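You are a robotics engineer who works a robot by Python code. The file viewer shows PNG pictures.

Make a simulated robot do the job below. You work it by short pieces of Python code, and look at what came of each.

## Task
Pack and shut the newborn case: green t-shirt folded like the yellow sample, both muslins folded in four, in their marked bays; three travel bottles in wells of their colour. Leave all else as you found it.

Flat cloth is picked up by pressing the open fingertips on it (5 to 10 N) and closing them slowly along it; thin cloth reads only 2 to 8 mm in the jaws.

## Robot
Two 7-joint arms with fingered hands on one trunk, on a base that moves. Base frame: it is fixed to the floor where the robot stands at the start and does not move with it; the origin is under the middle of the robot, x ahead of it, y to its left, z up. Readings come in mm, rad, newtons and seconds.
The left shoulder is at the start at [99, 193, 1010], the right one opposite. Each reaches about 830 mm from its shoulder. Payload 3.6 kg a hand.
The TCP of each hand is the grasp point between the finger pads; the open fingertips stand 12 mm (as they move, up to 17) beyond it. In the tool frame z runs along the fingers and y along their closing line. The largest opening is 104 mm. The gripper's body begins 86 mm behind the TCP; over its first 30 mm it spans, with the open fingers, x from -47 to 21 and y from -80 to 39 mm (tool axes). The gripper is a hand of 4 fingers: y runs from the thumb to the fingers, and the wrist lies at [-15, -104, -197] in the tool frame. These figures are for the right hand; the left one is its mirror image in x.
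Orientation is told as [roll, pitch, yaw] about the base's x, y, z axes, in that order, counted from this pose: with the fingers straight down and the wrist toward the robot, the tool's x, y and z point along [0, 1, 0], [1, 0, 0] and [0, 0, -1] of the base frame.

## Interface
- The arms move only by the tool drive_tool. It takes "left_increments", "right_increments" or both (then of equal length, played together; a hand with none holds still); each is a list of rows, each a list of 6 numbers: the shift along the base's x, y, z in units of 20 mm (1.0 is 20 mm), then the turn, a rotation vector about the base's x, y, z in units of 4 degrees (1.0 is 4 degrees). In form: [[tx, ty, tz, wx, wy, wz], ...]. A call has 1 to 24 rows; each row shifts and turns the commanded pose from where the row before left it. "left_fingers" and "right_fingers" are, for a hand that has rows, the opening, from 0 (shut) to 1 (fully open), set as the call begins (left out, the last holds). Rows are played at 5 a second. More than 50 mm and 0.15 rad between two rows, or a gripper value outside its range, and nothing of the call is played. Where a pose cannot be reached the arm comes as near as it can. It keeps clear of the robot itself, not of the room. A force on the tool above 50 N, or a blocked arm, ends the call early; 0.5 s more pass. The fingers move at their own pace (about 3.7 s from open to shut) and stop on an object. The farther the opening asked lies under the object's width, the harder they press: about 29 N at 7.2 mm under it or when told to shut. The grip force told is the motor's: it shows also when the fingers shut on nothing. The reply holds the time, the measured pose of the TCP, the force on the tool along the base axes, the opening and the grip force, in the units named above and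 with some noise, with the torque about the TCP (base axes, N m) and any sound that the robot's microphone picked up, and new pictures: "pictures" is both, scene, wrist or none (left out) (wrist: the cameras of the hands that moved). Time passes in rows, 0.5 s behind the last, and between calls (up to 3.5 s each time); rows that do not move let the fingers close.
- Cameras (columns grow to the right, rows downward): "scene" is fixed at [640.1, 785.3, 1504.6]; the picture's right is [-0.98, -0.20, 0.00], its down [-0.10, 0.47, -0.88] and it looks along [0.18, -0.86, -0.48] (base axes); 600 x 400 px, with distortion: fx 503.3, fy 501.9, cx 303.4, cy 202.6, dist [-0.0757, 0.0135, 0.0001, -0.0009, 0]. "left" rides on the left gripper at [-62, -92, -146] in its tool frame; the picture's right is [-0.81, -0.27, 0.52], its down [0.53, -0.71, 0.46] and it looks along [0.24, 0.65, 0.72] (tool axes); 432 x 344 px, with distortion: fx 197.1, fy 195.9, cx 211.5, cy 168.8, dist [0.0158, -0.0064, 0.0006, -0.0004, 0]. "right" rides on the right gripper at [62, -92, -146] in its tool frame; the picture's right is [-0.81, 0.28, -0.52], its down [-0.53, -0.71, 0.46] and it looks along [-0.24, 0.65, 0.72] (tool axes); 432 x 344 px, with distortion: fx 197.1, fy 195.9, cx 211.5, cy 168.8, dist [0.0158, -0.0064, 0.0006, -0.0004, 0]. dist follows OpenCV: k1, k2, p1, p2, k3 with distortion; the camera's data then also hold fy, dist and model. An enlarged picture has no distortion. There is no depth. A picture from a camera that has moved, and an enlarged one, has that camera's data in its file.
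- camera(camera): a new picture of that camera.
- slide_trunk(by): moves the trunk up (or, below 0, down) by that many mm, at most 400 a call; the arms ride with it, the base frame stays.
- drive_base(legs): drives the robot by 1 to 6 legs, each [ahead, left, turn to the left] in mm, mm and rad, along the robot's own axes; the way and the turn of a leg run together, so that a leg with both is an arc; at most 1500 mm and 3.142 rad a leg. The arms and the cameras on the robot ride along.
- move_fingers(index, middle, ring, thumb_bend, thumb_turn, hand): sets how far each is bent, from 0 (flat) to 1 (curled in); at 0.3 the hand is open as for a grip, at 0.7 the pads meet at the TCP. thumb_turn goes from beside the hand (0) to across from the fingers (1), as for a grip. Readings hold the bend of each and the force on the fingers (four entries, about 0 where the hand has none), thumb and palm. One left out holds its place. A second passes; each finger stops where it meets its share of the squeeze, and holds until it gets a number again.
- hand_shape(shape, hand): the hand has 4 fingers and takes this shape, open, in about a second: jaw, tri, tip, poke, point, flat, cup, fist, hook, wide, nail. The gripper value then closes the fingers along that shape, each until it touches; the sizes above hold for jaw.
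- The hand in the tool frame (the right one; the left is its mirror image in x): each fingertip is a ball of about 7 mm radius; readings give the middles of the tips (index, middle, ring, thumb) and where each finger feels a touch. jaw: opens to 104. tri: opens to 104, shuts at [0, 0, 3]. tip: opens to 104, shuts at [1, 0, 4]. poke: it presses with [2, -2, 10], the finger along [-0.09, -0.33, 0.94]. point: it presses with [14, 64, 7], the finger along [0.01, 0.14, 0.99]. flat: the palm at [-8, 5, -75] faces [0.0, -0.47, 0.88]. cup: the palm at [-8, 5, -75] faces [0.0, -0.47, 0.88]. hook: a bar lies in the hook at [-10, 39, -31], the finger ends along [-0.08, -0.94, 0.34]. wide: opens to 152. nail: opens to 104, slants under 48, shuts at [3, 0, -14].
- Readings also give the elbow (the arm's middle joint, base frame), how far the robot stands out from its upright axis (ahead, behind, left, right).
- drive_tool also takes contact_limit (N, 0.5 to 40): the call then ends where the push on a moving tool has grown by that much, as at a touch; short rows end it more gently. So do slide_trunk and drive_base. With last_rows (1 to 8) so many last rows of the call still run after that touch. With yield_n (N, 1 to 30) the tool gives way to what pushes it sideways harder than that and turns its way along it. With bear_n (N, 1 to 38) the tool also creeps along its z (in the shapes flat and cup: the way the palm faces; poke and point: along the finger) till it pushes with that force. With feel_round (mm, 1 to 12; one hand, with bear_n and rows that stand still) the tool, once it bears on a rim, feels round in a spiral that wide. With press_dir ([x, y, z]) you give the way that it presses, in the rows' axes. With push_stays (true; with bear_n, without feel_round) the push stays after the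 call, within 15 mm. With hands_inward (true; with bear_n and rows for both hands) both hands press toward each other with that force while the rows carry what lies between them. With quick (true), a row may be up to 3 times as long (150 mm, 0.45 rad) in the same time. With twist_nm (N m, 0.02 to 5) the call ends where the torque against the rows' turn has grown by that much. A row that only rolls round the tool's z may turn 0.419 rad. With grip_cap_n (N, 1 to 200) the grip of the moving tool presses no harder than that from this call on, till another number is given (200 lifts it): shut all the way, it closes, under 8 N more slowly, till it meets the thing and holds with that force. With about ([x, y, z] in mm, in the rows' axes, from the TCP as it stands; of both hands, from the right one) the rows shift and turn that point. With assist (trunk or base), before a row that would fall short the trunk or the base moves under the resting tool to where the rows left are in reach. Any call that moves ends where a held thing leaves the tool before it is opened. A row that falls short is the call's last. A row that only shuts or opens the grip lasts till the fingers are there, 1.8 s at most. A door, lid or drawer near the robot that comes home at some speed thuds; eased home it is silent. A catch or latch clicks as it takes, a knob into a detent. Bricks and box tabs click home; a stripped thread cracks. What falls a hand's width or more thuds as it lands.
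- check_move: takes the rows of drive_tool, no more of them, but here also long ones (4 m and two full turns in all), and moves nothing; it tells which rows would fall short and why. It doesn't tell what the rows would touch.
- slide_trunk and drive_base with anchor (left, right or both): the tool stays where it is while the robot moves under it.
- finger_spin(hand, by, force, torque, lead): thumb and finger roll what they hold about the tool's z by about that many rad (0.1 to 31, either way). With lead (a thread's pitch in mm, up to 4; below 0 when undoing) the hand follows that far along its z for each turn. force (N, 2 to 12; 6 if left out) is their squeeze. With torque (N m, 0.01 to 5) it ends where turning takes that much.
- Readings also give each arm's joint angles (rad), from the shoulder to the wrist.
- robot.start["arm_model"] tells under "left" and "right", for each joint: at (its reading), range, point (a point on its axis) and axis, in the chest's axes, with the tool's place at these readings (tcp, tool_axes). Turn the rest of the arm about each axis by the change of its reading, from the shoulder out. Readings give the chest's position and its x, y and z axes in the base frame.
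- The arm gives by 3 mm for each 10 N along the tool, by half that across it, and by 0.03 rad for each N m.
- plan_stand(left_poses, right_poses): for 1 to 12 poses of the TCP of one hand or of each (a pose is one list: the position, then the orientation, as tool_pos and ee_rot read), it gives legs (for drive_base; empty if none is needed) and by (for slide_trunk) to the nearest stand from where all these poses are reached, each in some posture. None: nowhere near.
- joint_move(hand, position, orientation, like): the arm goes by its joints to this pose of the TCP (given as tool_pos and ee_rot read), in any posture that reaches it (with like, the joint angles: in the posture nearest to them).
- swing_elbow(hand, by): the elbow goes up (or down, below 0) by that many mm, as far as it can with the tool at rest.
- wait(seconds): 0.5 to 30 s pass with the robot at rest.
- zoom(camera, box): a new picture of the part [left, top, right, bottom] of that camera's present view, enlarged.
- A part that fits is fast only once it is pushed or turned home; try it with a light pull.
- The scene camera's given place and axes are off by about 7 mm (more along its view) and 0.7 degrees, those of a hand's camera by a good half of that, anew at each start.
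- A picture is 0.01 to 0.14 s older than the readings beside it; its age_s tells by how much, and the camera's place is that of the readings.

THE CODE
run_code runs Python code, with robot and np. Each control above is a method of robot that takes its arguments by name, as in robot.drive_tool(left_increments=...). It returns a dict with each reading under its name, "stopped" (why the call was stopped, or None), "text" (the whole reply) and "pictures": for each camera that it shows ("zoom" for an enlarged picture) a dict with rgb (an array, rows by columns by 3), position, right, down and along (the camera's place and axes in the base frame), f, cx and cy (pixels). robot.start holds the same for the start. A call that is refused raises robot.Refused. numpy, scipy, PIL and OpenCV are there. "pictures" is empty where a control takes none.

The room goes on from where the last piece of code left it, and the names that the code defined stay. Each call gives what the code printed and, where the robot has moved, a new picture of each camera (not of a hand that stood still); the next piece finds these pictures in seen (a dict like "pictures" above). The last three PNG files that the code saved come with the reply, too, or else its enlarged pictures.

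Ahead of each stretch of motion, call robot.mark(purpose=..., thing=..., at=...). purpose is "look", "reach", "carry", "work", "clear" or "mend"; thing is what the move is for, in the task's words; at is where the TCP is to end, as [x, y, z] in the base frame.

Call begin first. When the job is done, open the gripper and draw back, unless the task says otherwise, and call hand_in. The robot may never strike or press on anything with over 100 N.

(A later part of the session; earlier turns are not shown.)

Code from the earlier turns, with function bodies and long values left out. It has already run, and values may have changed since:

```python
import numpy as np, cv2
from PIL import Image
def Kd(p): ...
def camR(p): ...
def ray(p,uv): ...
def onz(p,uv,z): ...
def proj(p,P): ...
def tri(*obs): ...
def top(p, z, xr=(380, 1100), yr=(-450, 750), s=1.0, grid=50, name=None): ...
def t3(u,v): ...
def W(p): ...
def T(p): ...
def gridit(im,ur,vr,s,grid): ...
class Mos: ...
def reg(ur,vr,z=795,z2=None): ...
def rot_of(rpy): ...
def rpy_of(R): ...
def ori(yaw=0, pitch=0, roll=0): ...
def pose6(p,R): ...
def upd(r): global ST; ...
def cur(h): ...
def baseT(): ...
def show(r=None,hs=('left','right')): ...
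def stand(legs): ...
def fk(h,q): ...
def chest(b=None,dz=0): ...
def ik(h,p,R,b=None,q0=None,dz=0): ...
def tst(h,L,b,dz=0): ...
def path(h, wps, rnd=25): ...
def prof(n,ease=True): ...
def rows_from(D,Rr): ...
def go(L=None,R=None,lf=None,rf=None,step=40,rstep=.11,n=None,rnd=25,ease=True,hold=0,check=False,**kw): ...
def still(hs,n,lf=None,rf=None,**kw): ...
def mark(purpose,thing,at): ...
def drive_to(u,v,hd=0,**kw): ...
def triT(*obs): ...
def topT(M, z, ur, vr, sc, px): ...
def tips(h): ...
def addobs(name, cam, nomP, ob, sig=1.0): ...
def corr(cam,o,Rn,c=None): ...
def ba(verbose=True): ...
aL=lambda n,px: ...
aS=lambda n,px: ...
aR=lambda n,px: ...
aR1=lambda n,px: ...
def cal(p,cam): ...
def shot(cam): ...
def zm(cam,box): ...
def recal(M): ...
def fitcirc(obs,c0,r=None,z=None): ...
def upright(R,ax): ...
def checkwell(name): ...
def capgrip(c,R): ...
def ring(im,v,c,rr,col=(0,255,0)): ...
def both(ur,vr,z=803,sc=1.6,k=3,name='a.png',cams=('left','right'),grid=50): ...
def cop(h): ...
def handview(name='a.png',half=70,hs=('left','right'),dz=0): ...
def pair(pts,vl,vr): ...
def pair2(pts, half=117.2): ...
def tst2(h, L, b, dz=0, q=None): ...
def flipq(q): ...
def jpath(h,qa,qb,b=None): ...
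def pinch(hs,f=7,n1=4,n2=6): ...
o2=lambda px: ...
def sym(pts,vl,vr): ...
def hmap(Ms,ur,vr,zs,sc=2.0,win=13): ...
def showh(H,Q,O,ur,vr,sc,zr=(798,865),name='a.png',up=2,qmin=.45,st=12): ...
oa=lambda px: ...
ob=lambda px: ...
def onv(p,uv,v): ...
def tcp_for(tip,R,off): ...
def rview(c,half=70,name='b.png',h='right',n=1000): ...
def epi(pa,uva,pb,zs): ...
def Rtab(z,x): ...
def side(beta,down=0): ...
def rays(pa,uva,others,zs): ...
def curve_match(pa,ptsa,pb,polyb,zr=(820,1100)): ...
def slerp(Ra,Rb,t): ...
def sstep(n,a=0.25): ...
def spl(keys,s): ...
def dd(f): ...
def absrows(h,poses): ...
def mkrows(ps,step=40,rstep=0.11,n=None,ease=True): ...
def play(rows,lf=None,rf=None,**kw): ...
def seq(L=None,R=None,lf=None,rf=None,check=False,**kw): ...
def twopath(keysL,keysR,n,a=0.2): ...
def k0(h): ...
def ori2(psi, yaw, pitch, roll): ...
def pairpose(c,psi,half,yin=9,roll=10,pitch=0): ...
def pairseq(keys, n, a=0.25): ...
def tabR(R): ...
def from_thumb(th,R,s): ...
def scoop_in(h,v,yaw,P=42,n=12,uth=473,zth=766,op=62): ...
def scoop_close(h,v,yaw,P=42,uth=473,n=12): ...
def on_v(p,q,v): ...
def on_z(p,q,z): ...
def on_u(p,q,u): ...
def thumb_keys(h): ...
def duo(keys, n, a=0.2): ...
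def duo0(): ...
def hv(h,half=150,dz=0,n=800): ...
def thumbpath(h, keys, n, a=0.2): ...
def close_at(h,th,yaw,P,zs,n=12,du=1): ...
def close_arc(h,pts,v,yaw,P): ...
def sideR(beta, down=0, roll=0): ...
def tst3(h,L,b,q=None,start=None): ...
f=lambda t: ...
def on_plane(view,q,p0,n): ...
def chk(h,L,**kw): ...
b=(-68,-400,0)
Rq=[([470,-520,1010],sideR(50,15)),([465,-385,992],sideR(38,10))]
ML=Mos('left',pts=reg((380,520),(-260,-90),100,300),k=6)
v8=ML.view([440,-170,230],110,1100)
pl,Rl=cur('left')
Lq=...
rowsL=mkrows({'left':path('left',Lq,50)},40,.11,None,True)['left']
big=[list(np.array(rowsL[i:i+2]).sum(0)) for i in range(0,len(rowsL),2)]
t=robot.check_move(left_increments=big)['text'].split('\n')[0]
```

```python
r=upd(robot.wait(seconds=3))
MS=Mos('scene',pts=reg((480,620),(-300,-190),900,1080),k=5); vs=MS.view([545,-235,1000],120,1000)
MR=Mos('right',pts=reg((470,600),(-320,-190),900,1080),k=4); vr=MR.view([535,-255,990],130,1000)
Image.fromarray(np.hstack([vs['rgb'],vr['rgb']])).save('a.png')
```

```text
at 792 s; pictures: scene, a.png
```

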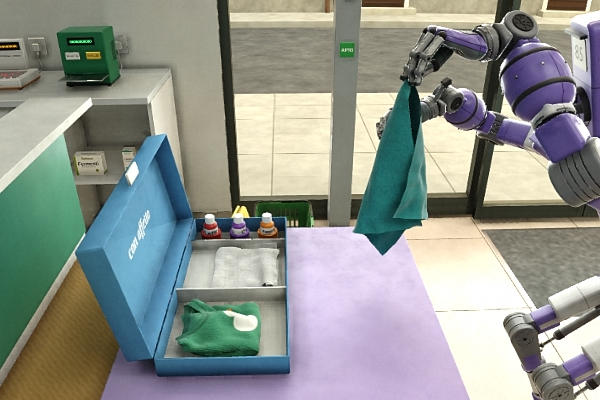

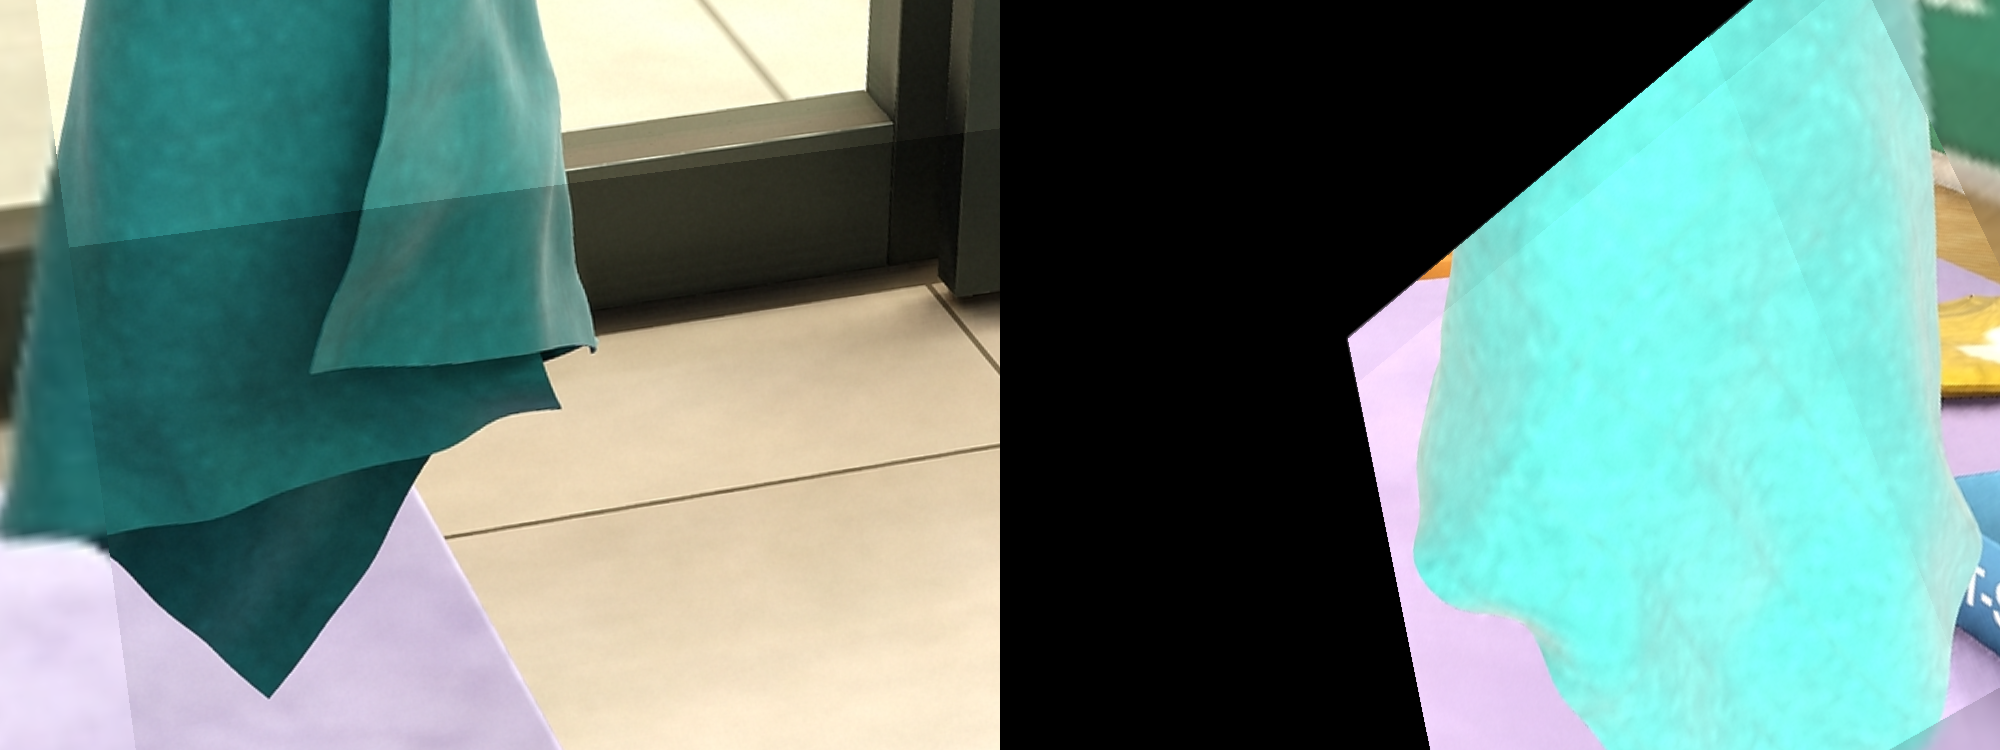

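```python
pl,Rl=cur('left')
def rayT(view,q):
    o=T(np.array(view['position'],float)); d=T(np.array(view['along'])+np.array(view['right'])*(q[0]-view['cx'])/view['f']+np.array(view['down'])*(q[1]-view['cy'])/view['f']); return o,d/np.linalg.norm(d)
def on_sph(view,q,c,r):
    o,d=rayT(view,q); b=(o-c)@d; D=b*b-((o-c)@(o-c)-r*r)
    return None if D<0 else o+d*(-b+np.sqrt(D))
print('C',triT((vs,(269,697)),(MR.view([575,-275,1010],280,1000),(546,656))))
for nm,q,rs in (('B',(311,373),(295,302,309)),('hem1',(450,365),(300,307,314)),('fold',(596,348),(305,312,319)),('D',(561,408),(295,302,309)),('Dh',(230,515),(310,320,330)),('C',(269,697),(425,432,440))):
    print(nm,[(on_sph(vs,q,pl,r)-pl).round().tolist() for r in rs])
MR2_=Mos('right',pts=reg((480,660),(-360,-190),820,1100),k=3); vr2=MR2_.view([570,-280,950],170,1000); Image.fromarray(vr2['rgb']).save('a.png')
MS=Mos('scene',pts=reg((480,680),(-380,-170),800,1300),k=4); vs2=MS.view([575,-275,1060],330,1000); Image.fromarray(vs2['rgb']).save('b.png')
```

```text
C (array([ 581.7, -323.3,  857.3]), [1.1, 1.1])
B [[5.0, -9.0, -295.0], [2.0, -20.0, -301.0], [-1.0, -30.0, -308.0]]
hem1 [[-31.0, -8.0, -298.0], [-34.0, -18.0, -305.0], [-38.0, -28.0, -310.0]]
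fold [[-69.0, -3.0, -297.0], [-72.0, -13.0, -303.0], [-75.0, -23.0, -309.0]]
D [[-46.0, 36.0, -289.0], [-50.0, 24.0, -297.0], [-54.0, 12.0, -304.0]]
Dh [[37.0, 33.0, -306.0], [32.0, 14.0, -318.0], [28.0, -3.0, -329.0]]
C [[7.0, -55.0, -421.0], [5.0, -63.0, -427.0], [2.0, -73.0, -434.0]]
at 792 s; pictures: a.png, b.png
```

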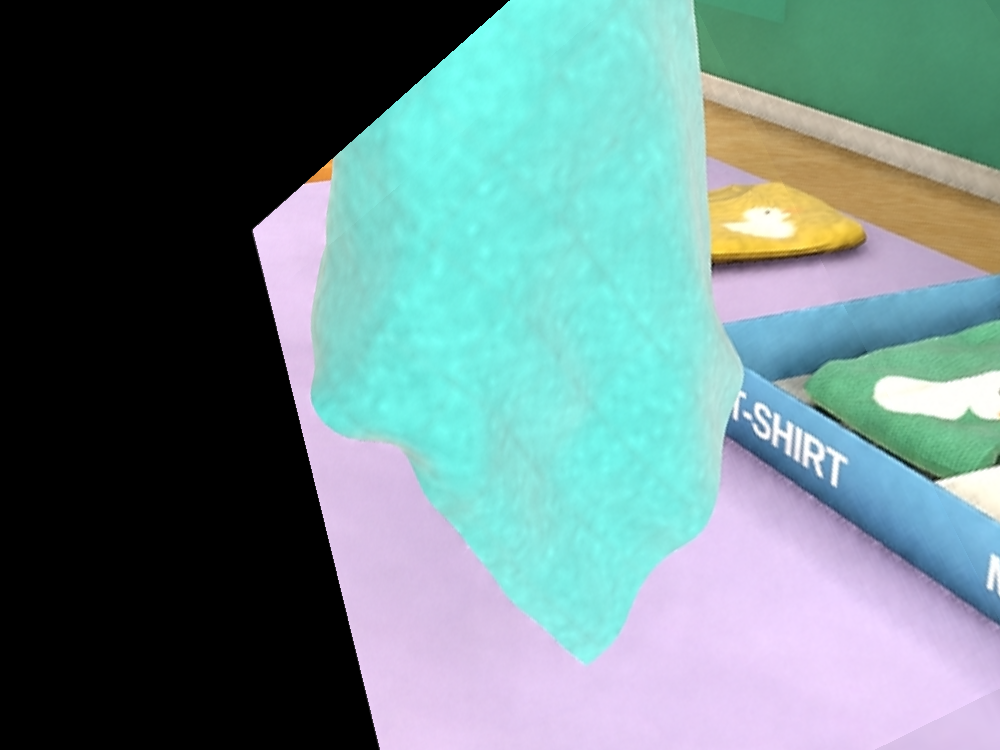

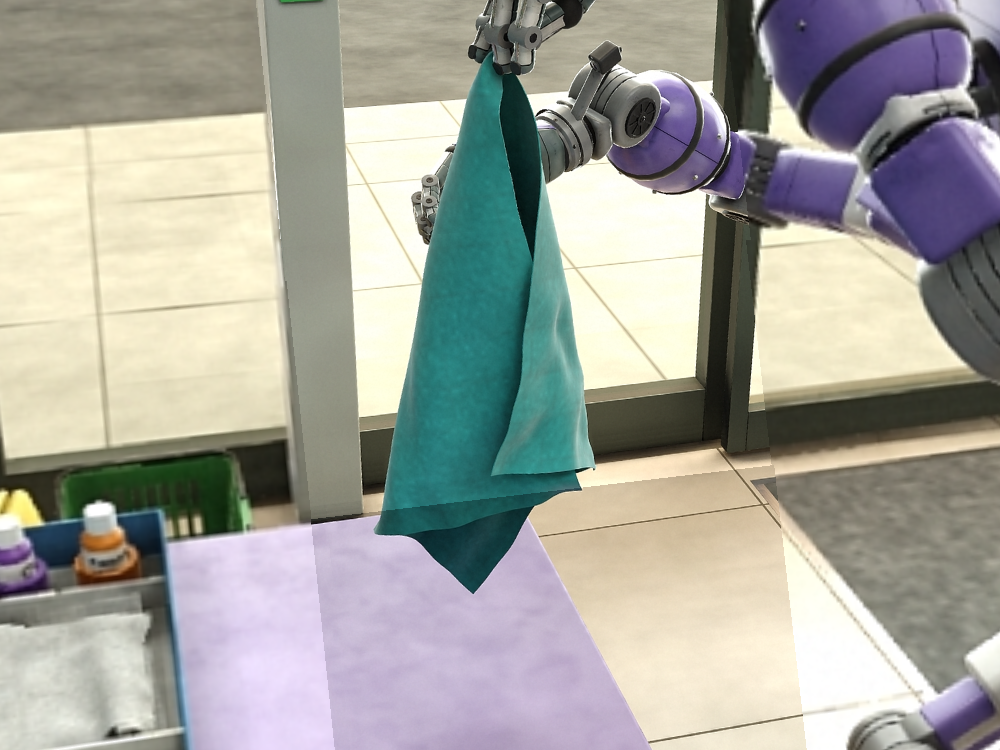

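```python
def pron(az,down,ph):
    a,d,p=np.radians([az,down,ph]); z=np.array([np.cos(a)*np.cos(d),np.sin(a)*np.cos(d),-np.sin(d)])
    up=np.array([np.cos(a)*np.sin(d),np.sin(a)*np.sin(d),np.cos(d)]); rt=np.array([np.sin(a),-np.cos(a),0])
    y=np.cos(p)*up+np.sin(p)*rt; return Rtab(z,np.cross(y,z))
print(np.round(tabR(pron(20,45,0)),2),np.round(tabR(ori(20,45)),2))
pl,Rl=cur('left')
for az,dn,ph,P in ((35,30,70,[590,-255,1262]),(30,25,65,[590,-255,1262]),(40,30,70,[580,-230,1262])):
    R=pron(az,dn,ph); LL=[(pl+(np.array(P)-pl)*t,slerp(Rl,R,t)) for t in sstep(16,.3)]
    print(az,dn,ph); seq(LL,check=True)
```

```text
[[-0.34  0.66  0.66]
 [ 0.94  0.24  0.24]
 [ 0.    0.71 -0.71]] [[-0.34  0.66  0.66]
 [ 0.94  0.24  0.24]
 [ 0.    0.71 -0.71]]
35 30 70
left 16 max step 2.4 max rot 0.092
every row is in reach
30 25 65
left 16 max step 2.4 max rot 0.091
every row is in reach
40 30 70
left 16 max step 4.0 max rot 0.089
every row is in reach
at 792 s; pictures: scene
```

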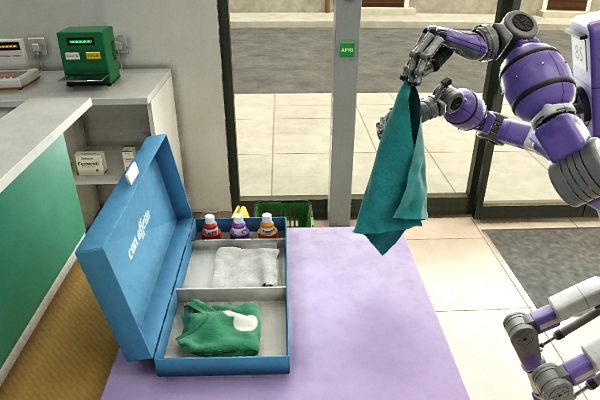

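```python
R=pron(38,30,70); P=[590,-255,1268]; LL=[(pl+(np.array(P)-pl)*t,slerp(Rl,R,t)) for t in sstep(16,.3)]
if seq(LL,check=True):
    mark('mend','teal muslin',P)
    r=seq(LL); r=upd(robot.wait(seconds=2.5))
    MS=Mos('scene',pts=reg((480,700),(-380,-150),800,1300),k=3); vs=MS.view([590,-255,1060],330,1000)
    MR=Mos('right',pts=reg((500,680),(-360,-170),820,1200),k=3); vr=MR.view([590,-255,1000],250,1000)
    Image.fromarray(np.hstack([vs['rgb'],vr['rgb']])).save('a.png')
```

```text
left 16 max step 2.2 max rot 0.09
every row is in reach
left p [ 590.2 -254.8 1268.4] yaw/pitch/roll [-41.2  17.5  58.4] F [ 0.2 -0.1 -1. ] open 0.0 grip 28.8 ff [0.0, 0.1, 0.1, 0.0, 0.0, 0.1] elb [ 285.  -93. 1157.]
t 795.2 base [-6.620e+01 -3.964e+02  1.000e-01]
  > left joints allow a turn about the tool's z of: [1.047, -2.269]
at 798 s; pictures: scene, left, a.png
```

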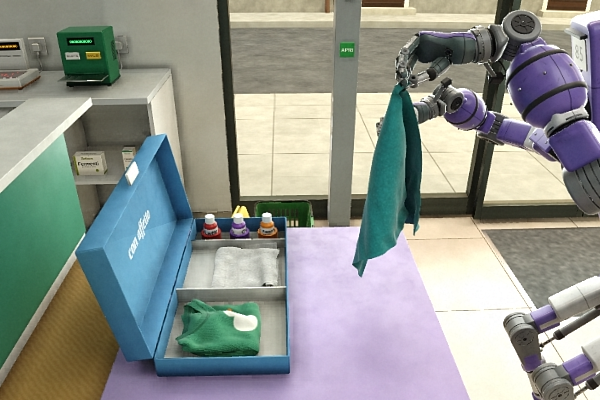

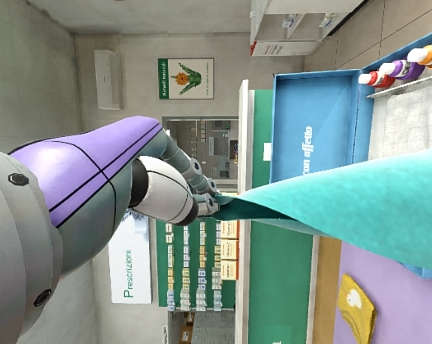

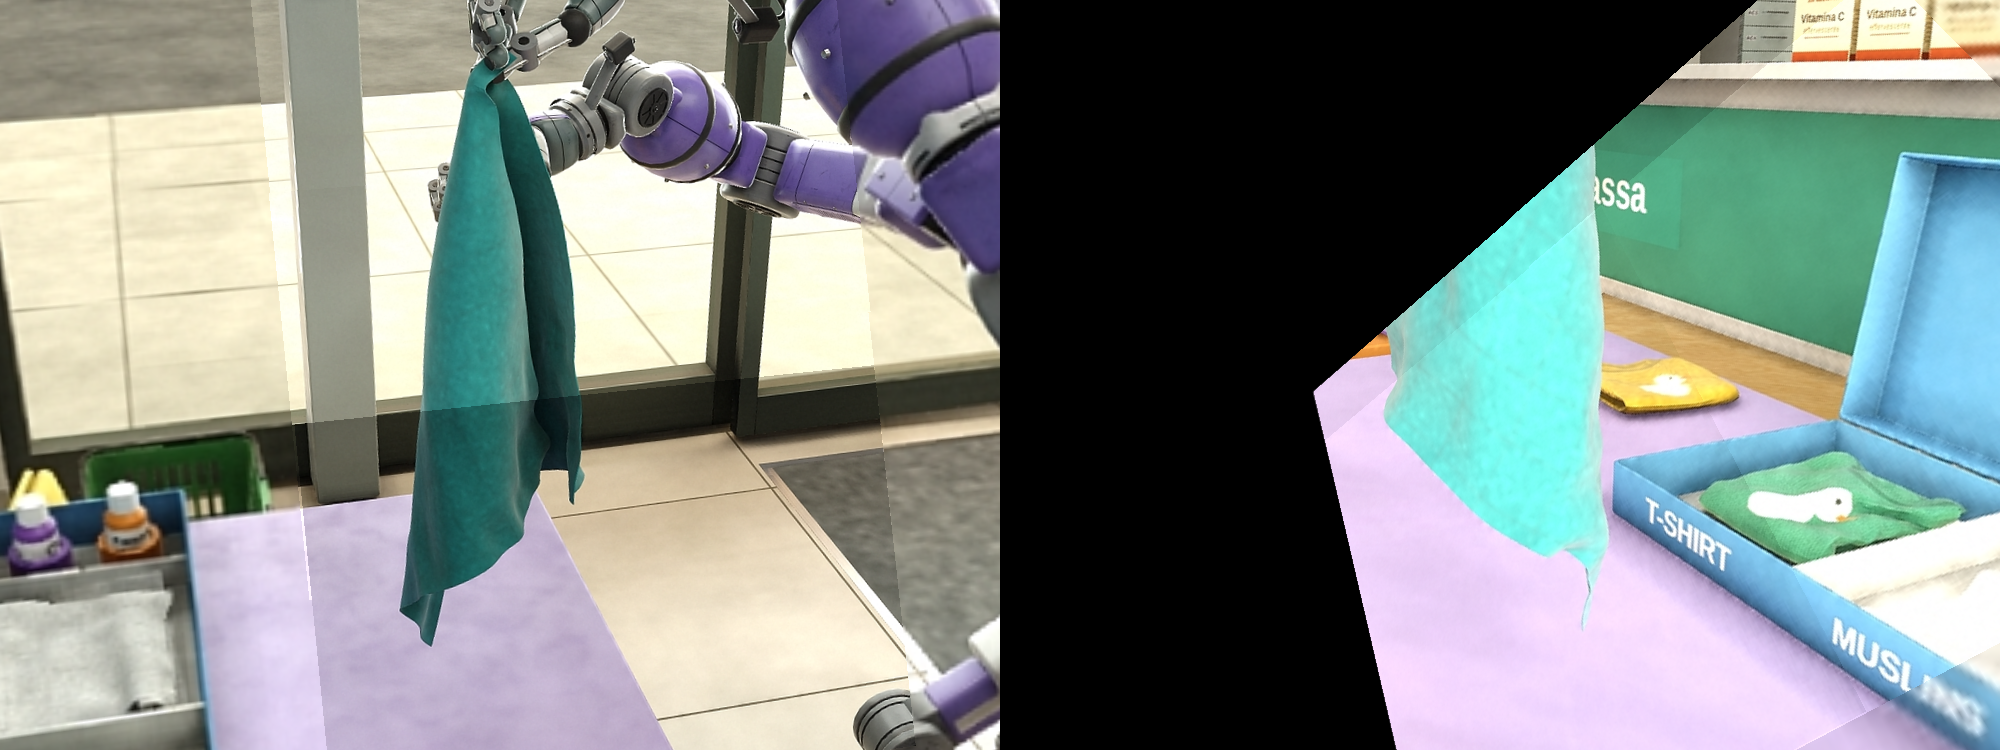

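```python
pl,Rl=cur('left'); pr,Rr=cur('right'); s=sstep(18,.3)
best=None
for az,dn,ph,P in ((68,10,65,[610,-250,1262]),(62,8,65,[610,-260,1262]),(68,10,65,[610,-220,1255]),(58,5,60,[610,-250,1262])):
    R=pron(az,dn,ph); LL=[(pl+(np.array(P)-pl)*t,slerp(Rl,R,t)) for t in s]
    Q=np.array([P[0]-112,P[1]-95,1000.]); Rs=sideR(32,3)
    KR=spl([[0,*pr],[.5,505,(pr[1]+Q[1])/2,1008],[1,*Q]],s); R_=[(k,slerp(Rr,Rs,t)) for k,t in zip(KR,s)]
    print(az,dn,ph,P); 
    if seq(LL,R_,check=True) and best is None: best=(LL,R_,P,Q)
```

```text
68 10 65 [610, -250, 1262]
left 18 max step 1.6 max rot 0.048
right 18 max step 22.0 max rot 0.049
every row is in reach
62 8 65 [610, -260, 1262]
left 18 max step 1.6 max rot 0.044
right 18 max step 21.3 max rot 0.049
every row is in reach
68 10 65 [610, -220, 1255]
left 18 max step 3.2 max rot 0.048
right 18 max step 24.2 max rot 0.049
every row is in reach
58 5 60 [610, -250, 1262]
left 18 max step 1.6 max rot 0.045
right 18 max step 22.0 max rot 0.049
every row is in reach
at 798 s; pictures: scene
```

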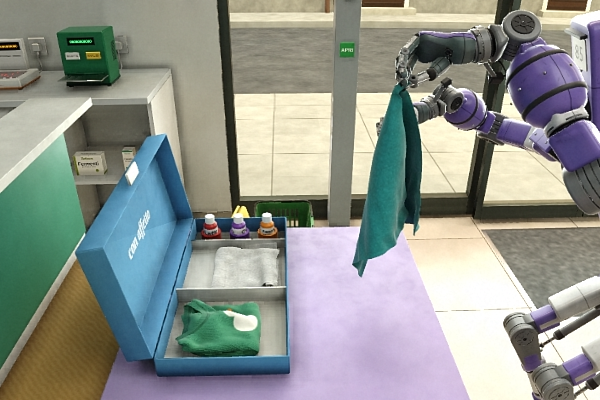

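```python
LL,R_,P,Q=best
mark('reach','teal muslin, second corner',Q+[60,30,-20])
r=seq(LL,R_,rf=45); r=upd(robot.wait(seconds=2.0))
MS=Mos('scene',pts=reg((480,700),(-380,-150),800,1300),k=3); vs=MS.view([590,-265,1060],330,1000)
MR=Mos('right',pts=reg((500,680),(-360,-170),900,1120),k=3); vr=MR.view([580,-275,1000],150,1000)
Image.fromarray(np.hstack([vs['rgb'],vr['rgb']])).save('a.png')
```

```text
left p [ 610.  -250.5 1262. ] yaw/pitch/roll [-17.7  24.3  78.9] F [-0.3 -0.2 -1.7] open 0.0 grip 29.2 ff [0.0, 0.1, 0.0, 0.0, 0.0, 0.0] elb [ 307. -165. 1156.]
right p [ 498.  -344.6  999.8] yaw/pitch/roll [-57.9   0.1  87.1] F [4.5 1.8 2.9] open 44.5 grip 0.0 ff [0.0, 0.1, 0.0, 0.1, 0.1, 0.0] elb [ 286. -594.  823.]
t 802.5 base [-6.620e+01 -3.964e+02  1.000e-01]
  > left joints allow a turn about the tool's z of: [1.047, -1.222]
  > right joints allow a turn about the tool's z of: [1.047, -3.665]
at 805 s; pictures: scene, right, left, a.png
```

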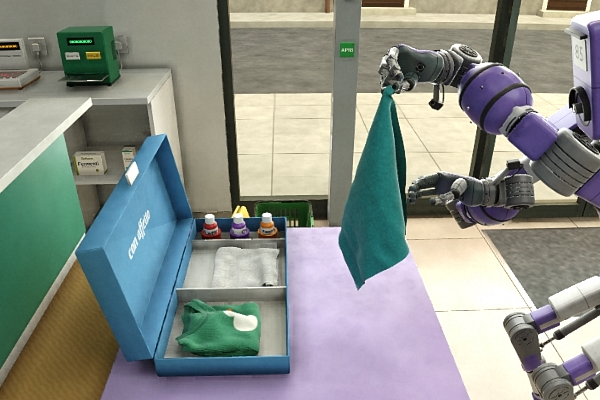

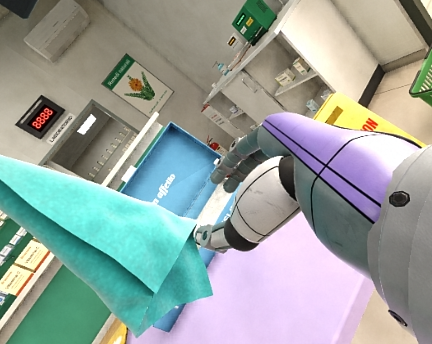

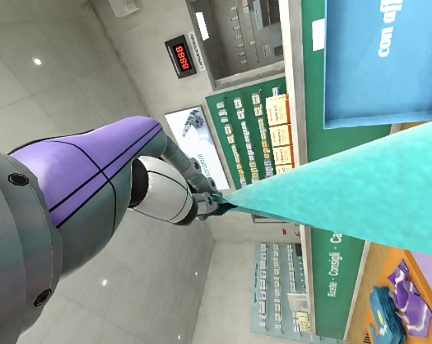

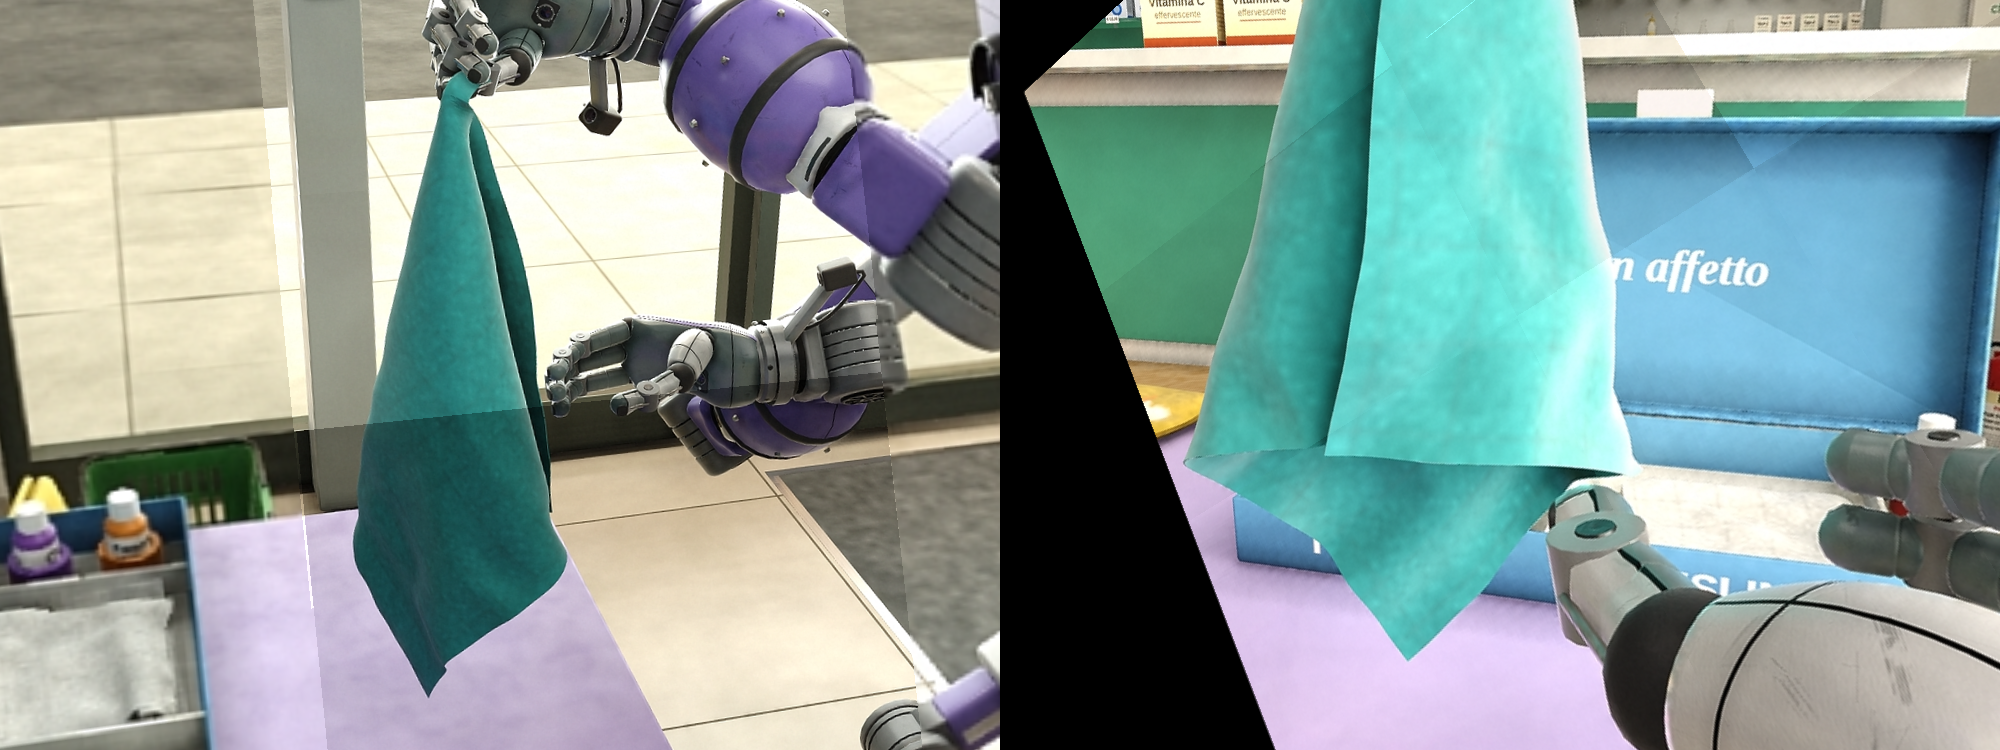

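```python
MS=Mos('scene',pts=reg((520,600),(-320,-220),920,1100),k=6); vs=MS.view([555,-265,1000],90,900)
MR=Mos('right',pts=reg((520,620),(-350,-200),920,1080),k=5); vr=MR.view([565,-280,985],100,900)
Image.fromarray(np.hstack([vs['rgb'],vr['rgb']])).save('a.png')
print(T(np.array(vr['position'])).round())
```

```text
[ 330. -340. 1071.]
at 805 s; pictures: a.png
```

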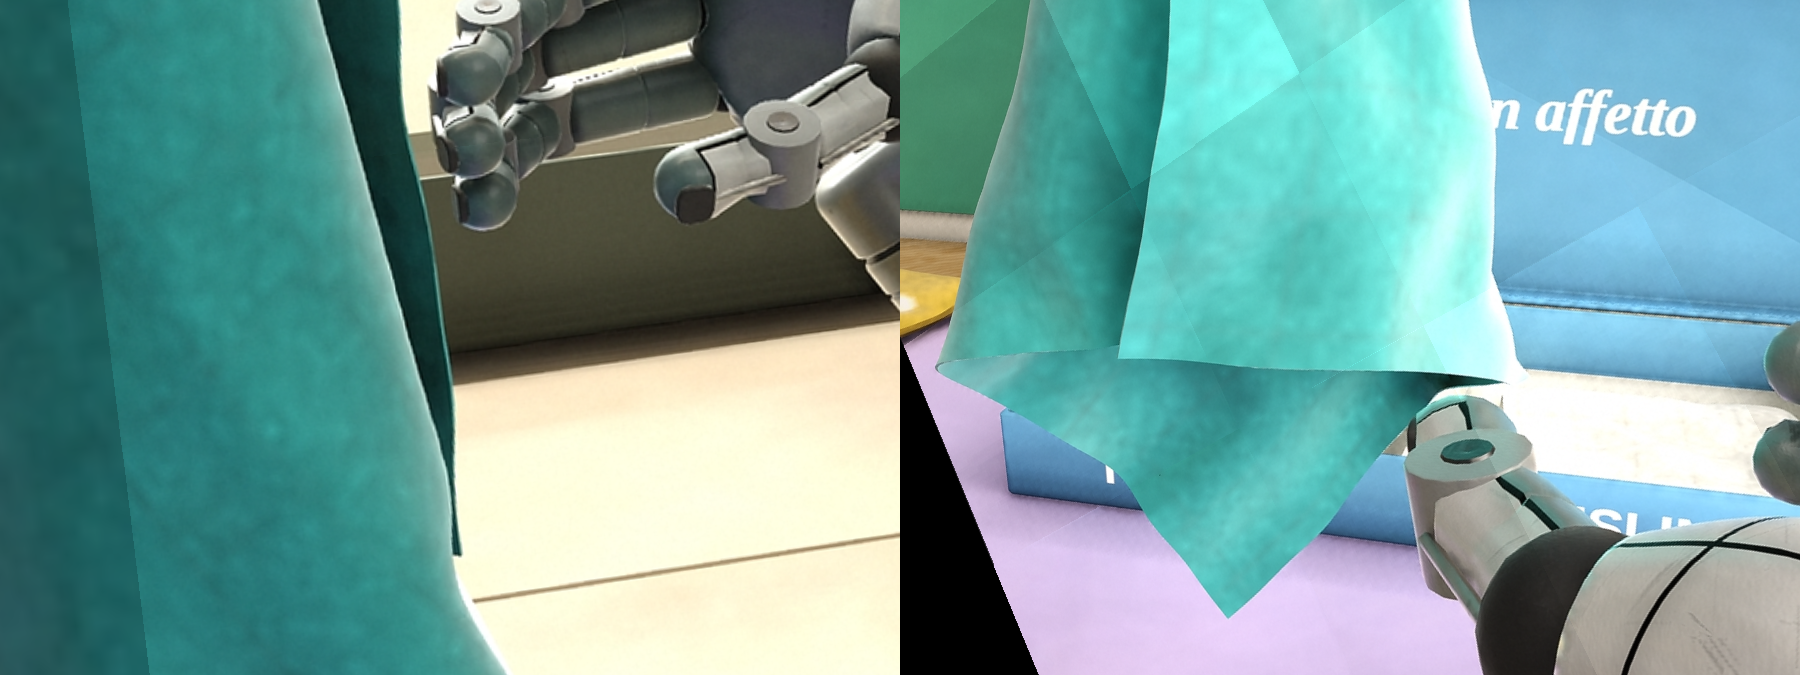

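```python
pl,Rl=cur('left')
B,e=triT((vs,(461,556)),(vr,(219,357))); print(B,e,np.linalg.norm(B-pl))
curve_match(vr,[(228,300),(243,215),(258,130),(270,30)],vs,[(461,556),(455,450),(440,310),(425,215),(405,120),(398,20)],(950,1100))
rB=np.linalg.norm(B-pl)
print('hem')
for q,s_ in (((290,360),20),((370,368),42),((450,370),65),((550,375),95)):
    o,d=rayT(vr,q); r_=np.hypot(rB,s_-8)+0; b_=(o-pl)@d; D=b_*b_-((o-pl)@(o-pl)-r_*r_); print(q,[(o+d*(-b_+sg*np.sqrt(D))).round().tolist() for sg in (-1,1)] if D>0 else None)
for z in (965,955,945): print(z,[on_z(vr,q,z).round().tolist() for q in ((290,360),(370,368),(450,370),(200,348),(120,353),(40,365))])
```

```text
[ 565.1 -223.5  975. ] [0.1, 0.1] 291.8649185711006
(228, 300) [ 565.  -227.   989.6] 0.9
(243, 215) [ 565. -232. 1010.] 1.9
(258, 130) [ 566.4 -236.2 1029. ] 0.4
(270, 30) [ 569.4 -238.9 1050.1] 1.8
hem
(290, 360) [[446.0, -292.0, 1024.0], [574.0, -238.0, 973.0]]
(370, 368) [[445.0, -301.0, 1024.0], [580.0, -256.0, 970.0]]
(450, 370) [[437.0, -312.0, 1028.0], [593.0, -273.0, 966.0]]
(550, 375) [[422.0, -325.0, 1035.0], [609.0, -296.0, 961.0]]
965 [[593.0, -230.0, 965.0], [592.0, -252.0, 965.0], [596.0, -272.0, 965.0], [595.0, -203.0, 965.0], [586.0, -185.0, 965.0], [573.0, -169.0, 965.0]]
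955 [[617.0, -220.0, 955.0], [617.0, -244.0, 955.0], [621.0, -266.0, 955.0], [620.0, -191.0, 955.0], [611.0, -170.0, 955.0], [596.0, -153.0, 955.0]]
945 [[642.0, -209.0, 945.0], [642.0, -235.0, 945.0], [646.0, -259.0, 945.0], [645.0, -178.0, 945.0], [635.0, -155.0, 945.0], [619.0, -137.0, 945.0]]
at 805 s; pictures: none, as the robot has not moved
```

```python
pl,Rl=cur('left'); pr,Rr=cur('right')
def ok1(h,p,R,n=6):
    p0,R0_=cur(h); LL=[(p0+(np.array(p)-p0)*t,slerp(R0_,R,t)) for t in np.arange(1,n+1)/n]
    t=robot.check_move(**{h+'_increments':absrows(h,LL)})['text'].split('\n')[0]
    return 'ok' if t.startswith('every') else t[t.find('(')+7:][:32]
for P in ([610,-250,1255],[590,-290,1250],[590,-210,1250]):
    print('L',P,[(az,dn,ok1('left',P,pron(az,dn,70))) for az,dn in ((80,10),(90,10),(100,10),(80,-10),(90,-10))])
for Q in ([565,-240,982],[545,-290,975],[545,-210,975]):
    print('R',Q,[(be,dn,ok1('right',Q,sideR(be,dn))) for be,dn in ((15,0),(5,0),(-5,0),(-15,0),(-25,0),(-5,20))])
```

```text
L [610, -250, 1255] [(80, 10, 'ok'), (90, 10, 'ok'), (100, 10, ' the arm is stretched; short by '), (80, -10, 'ok'), (90, -10, 'ok')]
L [590, -290, 1250] [(80, 10, 'ok'), (90, 10, 'ok'), (100, 10, ' joint 2 at its end (1 is at the'), (80, -10, 'ok'), (90, -10, 'ok')]
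L [590, -210, 1250] [(80, 10, 'ok'), (90, 10, 'ok'), (100, 10, 'ok'), (80, -10, 'ok'), (90, -10, 'ok')]
R [565, -240, 982] [(15, 0, 'ok'), (5, 0, ' joint 2, 6, 7 at its end (1 is '), (-5, 0, ' joint 2, 6 at its end (1 is at '), (-15, 0, ' joint 2, 6 at its end (1 is at '), (-25, 0, ' joint 2, 6 at its end (1 is at '), (-5, 20, ' joint 2, 6 at its end (1 is at ')]
R [545, -290, 975] [(15, 0, 'ok'), (5, 0, 'ok'), (-5, 0, ' joint 2, 6 at its end (1 is at '), (-15, 0, ' joint 2, 6 at its end (1 is at '), (-25, 0, ' joint 2, 6 at its end (1 is at '), (-5, 20, ' joint 2, 6 at its end (1 is at ')]
R [545, -210, 975] [(15, 0, 'ok'), (5, 0, ' joint 2, 6 at its end (1 is at '), (-5, 0, ' joint 2, 6 at its end (1 is at '), (-15, 0, ' joint 2, 6 at its end (1 is at '), (-25, 0, ' joint 2, 6 at its end (1 is at '), (-5, 20, ' joint 2, 6 at its end (1 is at ')]
at 805 s; pictures: scene
```

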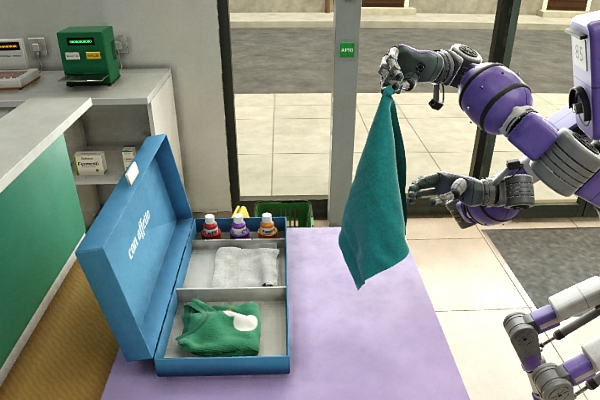

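```python
pl,Rl=cur('left'); pr,Rr=cur('right'); s=sstep(12,.3)
R=pron(88,-10,68); P=np.array([598,-282,1255.]); LL=[(pl+(P-pl)*t,slerp(Rl,R,t)) for t in s]
for Q,be in (([482,-325,982],14),([482,-328,982],18),([485,-335,985],22)):
    Rs=sideR(be,0); R_=[(pr+(np.array(Q)-pr)*t,slerp(Rr,Rs,t)) for t in s]
    if seq(LL,R_,check=True):
        r=seq(LL,R_,rf=42); r=upd(robot.wait(seconds=2.0))
        MS=Mos('scene',pts=reg((500,620),(-360,-220),900,1100),k=6); vs=MS.view([550,-295,990],110,900)
        MR=Mos('right',pts=reg((510,620),(-370,-230),920,1080),k=5); vr=MR.view([555,-305,980],100,900)
        Image.fromarray(np.hstack([vs['rgb'],vr['rgb']])).save('a.png'); break
```

```text
left 12 max step 3.9 max rot 0.056
right 12 max step 3.5 max rot 0.036
every row is in reach
left p [ 598.4 -281.6 1254.5] yaw/pitch/roll [ -5.8  21.8 101. ] F [-0.4 -0.3 -1.1] open 0.0 grip 29.3 ff [0.1, 0.2, 0.1, 0.0, 0.1, 0.0] elb [ 314. -244. 1141.]
right p [ 481.8 -325.2  982.4] yaw/pitch/roll [-76.2  -0.   89.9] F [5.2 2.2 3.7] open 42.2 grip 0.0 ff [0.0, 0.2, 0.0, 0.1, 0.0, 0.0] elb [ 275. -520.  822.]
t 807.6 base [-6.620e+01 -3.964e+02  1.000e-01]
  > left joints allow a turn about the tool's z of: [0.698, -0.524]
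  > right joints allow a turn about the tool's z of: [0.873, -6.283]
at 812 s; pictures: scene, right, left, a.png
```

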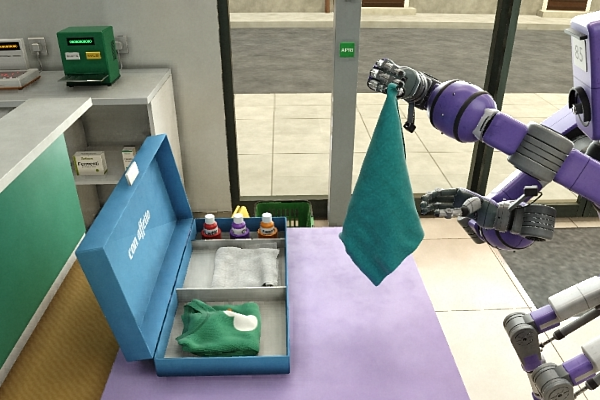

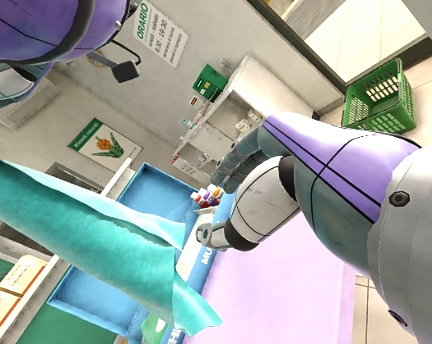

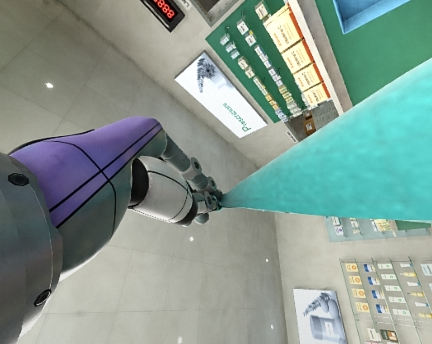

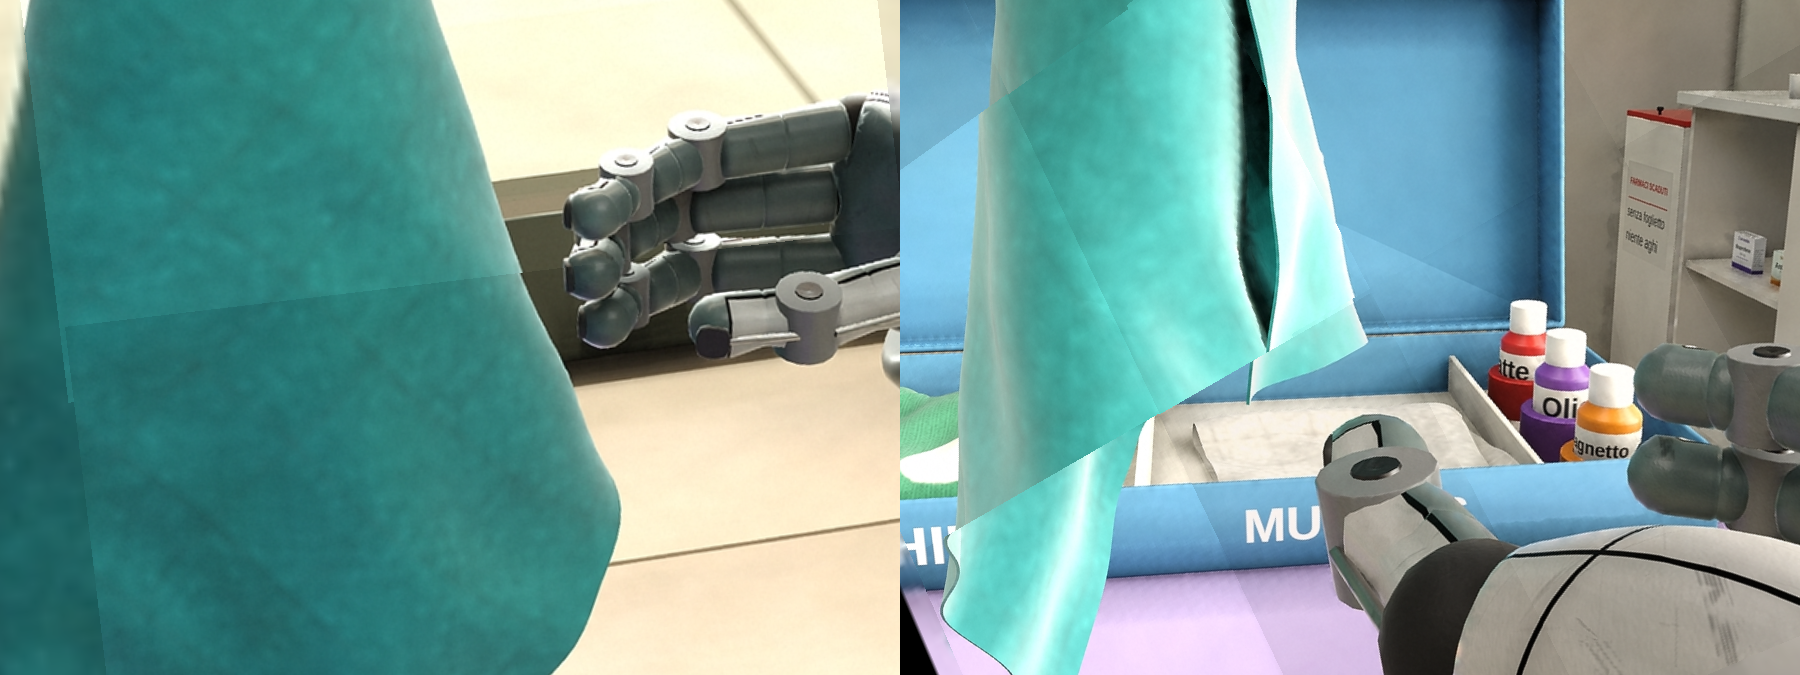

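```python
pl,Rl=cur('left'); vrA=vr
for r_ in (286,292,298): print(r_,on_sph(vr,(349,403),pl,r_).round(1),'fold',on_sph(vr,(467,342),pl,r_+14).round(),'Dhem',on_sph(vr,(255,417),pl,r_+16).round(),on_sph(vr,(365,354),pl,r_+8).round())
print(T(np.array(vr['position'])).round(),tips('right').round())
```

```text
Traceback (most recent call last):
  File "code319", line 2, in <module>
    for r_ in (286,292,298): print(r_,on_sph(vr,(349,403),pl,r_).round(1),'fold',on_sph(vr,(467,342),pl,r_+14).round(),'Dhem',on_sph(vr,(255,417),pl,r_+16).round(),on_sph(vr,(365,354),pl,r_+8).round())
                                      ^^^^^^^^^^^^^^^^^^^^^^^^^^^^^^^^
AttributeError: 'NoneType' object has no attribute 'round'
at 812 s; pictures: none, as the robot has not moved
```

```python
for z in (985,978,972,966,960,954):
    X=on_z(vr,(349,403),z); F=on_z(vr,(467,342),z); Dh=on_z(vr,(255,417),z)
    print(z,X.round(),np.linalg.norm(X-pl).round(),'fold',F.round(),np.linalg.norm(F-pl).round(),'Dhem',Dh.round(),np.linalg.norm(Dh-pl).round())
print(T(np.array(vr['position'])).round(),tips('right').round())
```

```text
985 [ 500. -279.  985.] 287.0 fold [ 534. -305.  985.] 278.0 Dhem [ 495. -263.  985.] 289.0
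978 [ 520. -280.  978.] 287.0 fold [ 558. -309.  978.] 281.0 Dhem [ 515. -263.  978.] 290.0
972 [ 537. -281.  972.] 289.0 fold [ 578. -313.  972.] 285.0 Dhem [ 532. -262.  972.] 291.0
966 [ 555. -282.  966.] 292.0 fold [ 599. -316.  966.] 291.0 Dhem [ 548. -262.  966.] 293.0
960 [ 572. -283.  960.] 296.0 fold [ 620. -320.  960.] 298.0 Dhem [ 565. -261.  960.] 297.0
954 [ 589. -284.  954.] 301.0 fold [ 640. -323.  954.] 306.0 Dhem [ 582. -261.  954.] 302.0
[ 320. -269. 1047.] [[ 492. -352.  988.]
 [ 493. -352.  971.]
 [ 489. -353.  956.]
 [ 477. -296.  983.]]
at 812 s; pictures: none, as the robot has not moved
```

```python
pr,Rr=cur('right'); s=sstep(6,.3)
for be in (4,8,12):
    Q=np.array([517,-297,978.]); Rs=sideR(be,0); R_=[(pr+(Q-pr)*t,slerp(Rr,Rs,t)) for t in s]
    if seq(R=R_,check=True) and ok1('right',[575,-290,978],Rs)=='ok':
        r=seq(R=R_,rf=38)
        MR=Mos('right',pts=reg((520,620),(-340,-240),930,1040),k=5); vr=MR.view([555,-288,975],65,1000)
        Image.fromarray(vr['rgb']).save('a.png'); break
```

```text
right 6 max step 10.1 max rot 0.039
every row is in reach
right p [ 517.1 -296.3  978.1] yaw/pitch/roll [-85.8  -0.   90. ] F [5.1 1.8 4.4] open 36.9 grip 0.2 ff [0.0, 0.0, 0.1, 0.0, 0.1, 0.0] elb [ 271. -467.  846.]
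t 818.0 base [-6.620e+01 -3.964e+02  1.000e-01]
  > right joints allow a turn about the tool's z of: [0.349, -4.363]
at 819 s; pictures: scene, right, a.png
```

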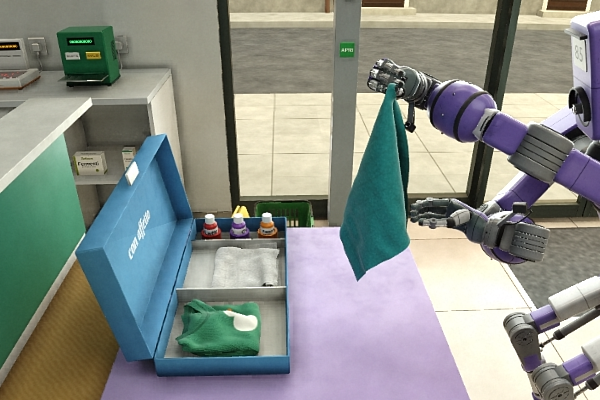

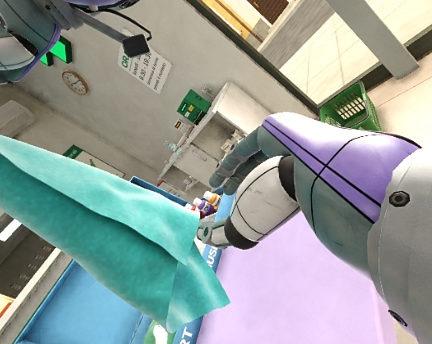

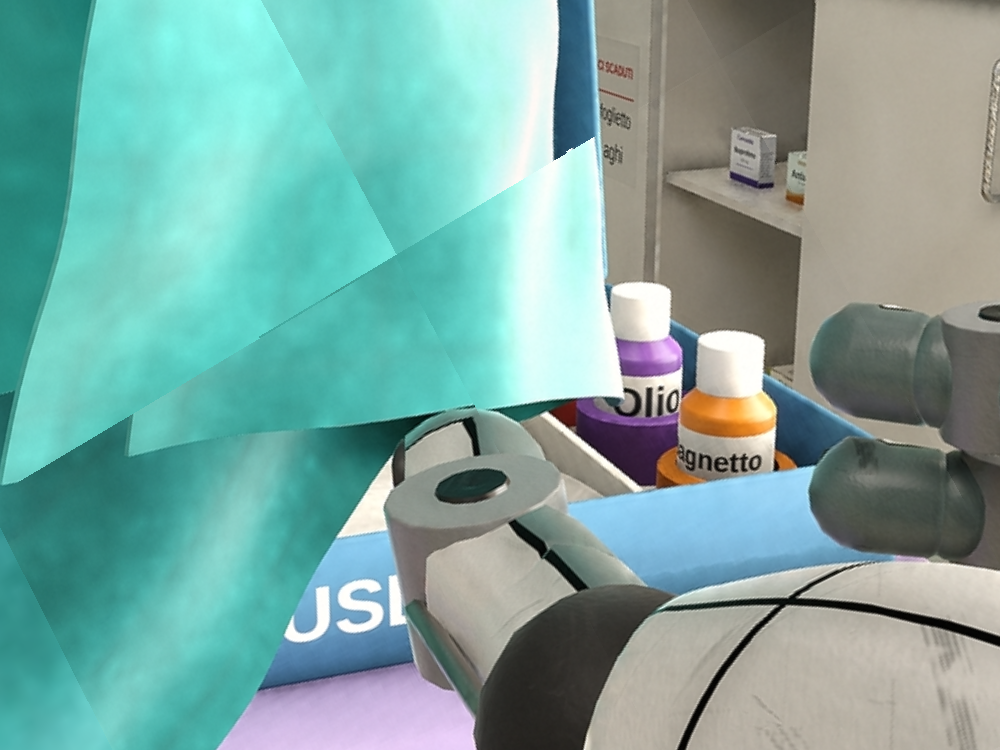

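```python
r=upd(robot.wait(seconds=10))
ims=[]
for i in range(4):
    ims.append(robot.zoom(camera='right',box=[110,170,250,310])['pictures']['zoom']['rgb']); 
    if i<3: robot.wait(seconds=0.5)
Image.fromarray(np.hstack([np.array(Image.fromarray(a).resize((480,480))) for a in ims])).save('a.png')
```

```text
at 834 s; pictures: scene, a.png
```

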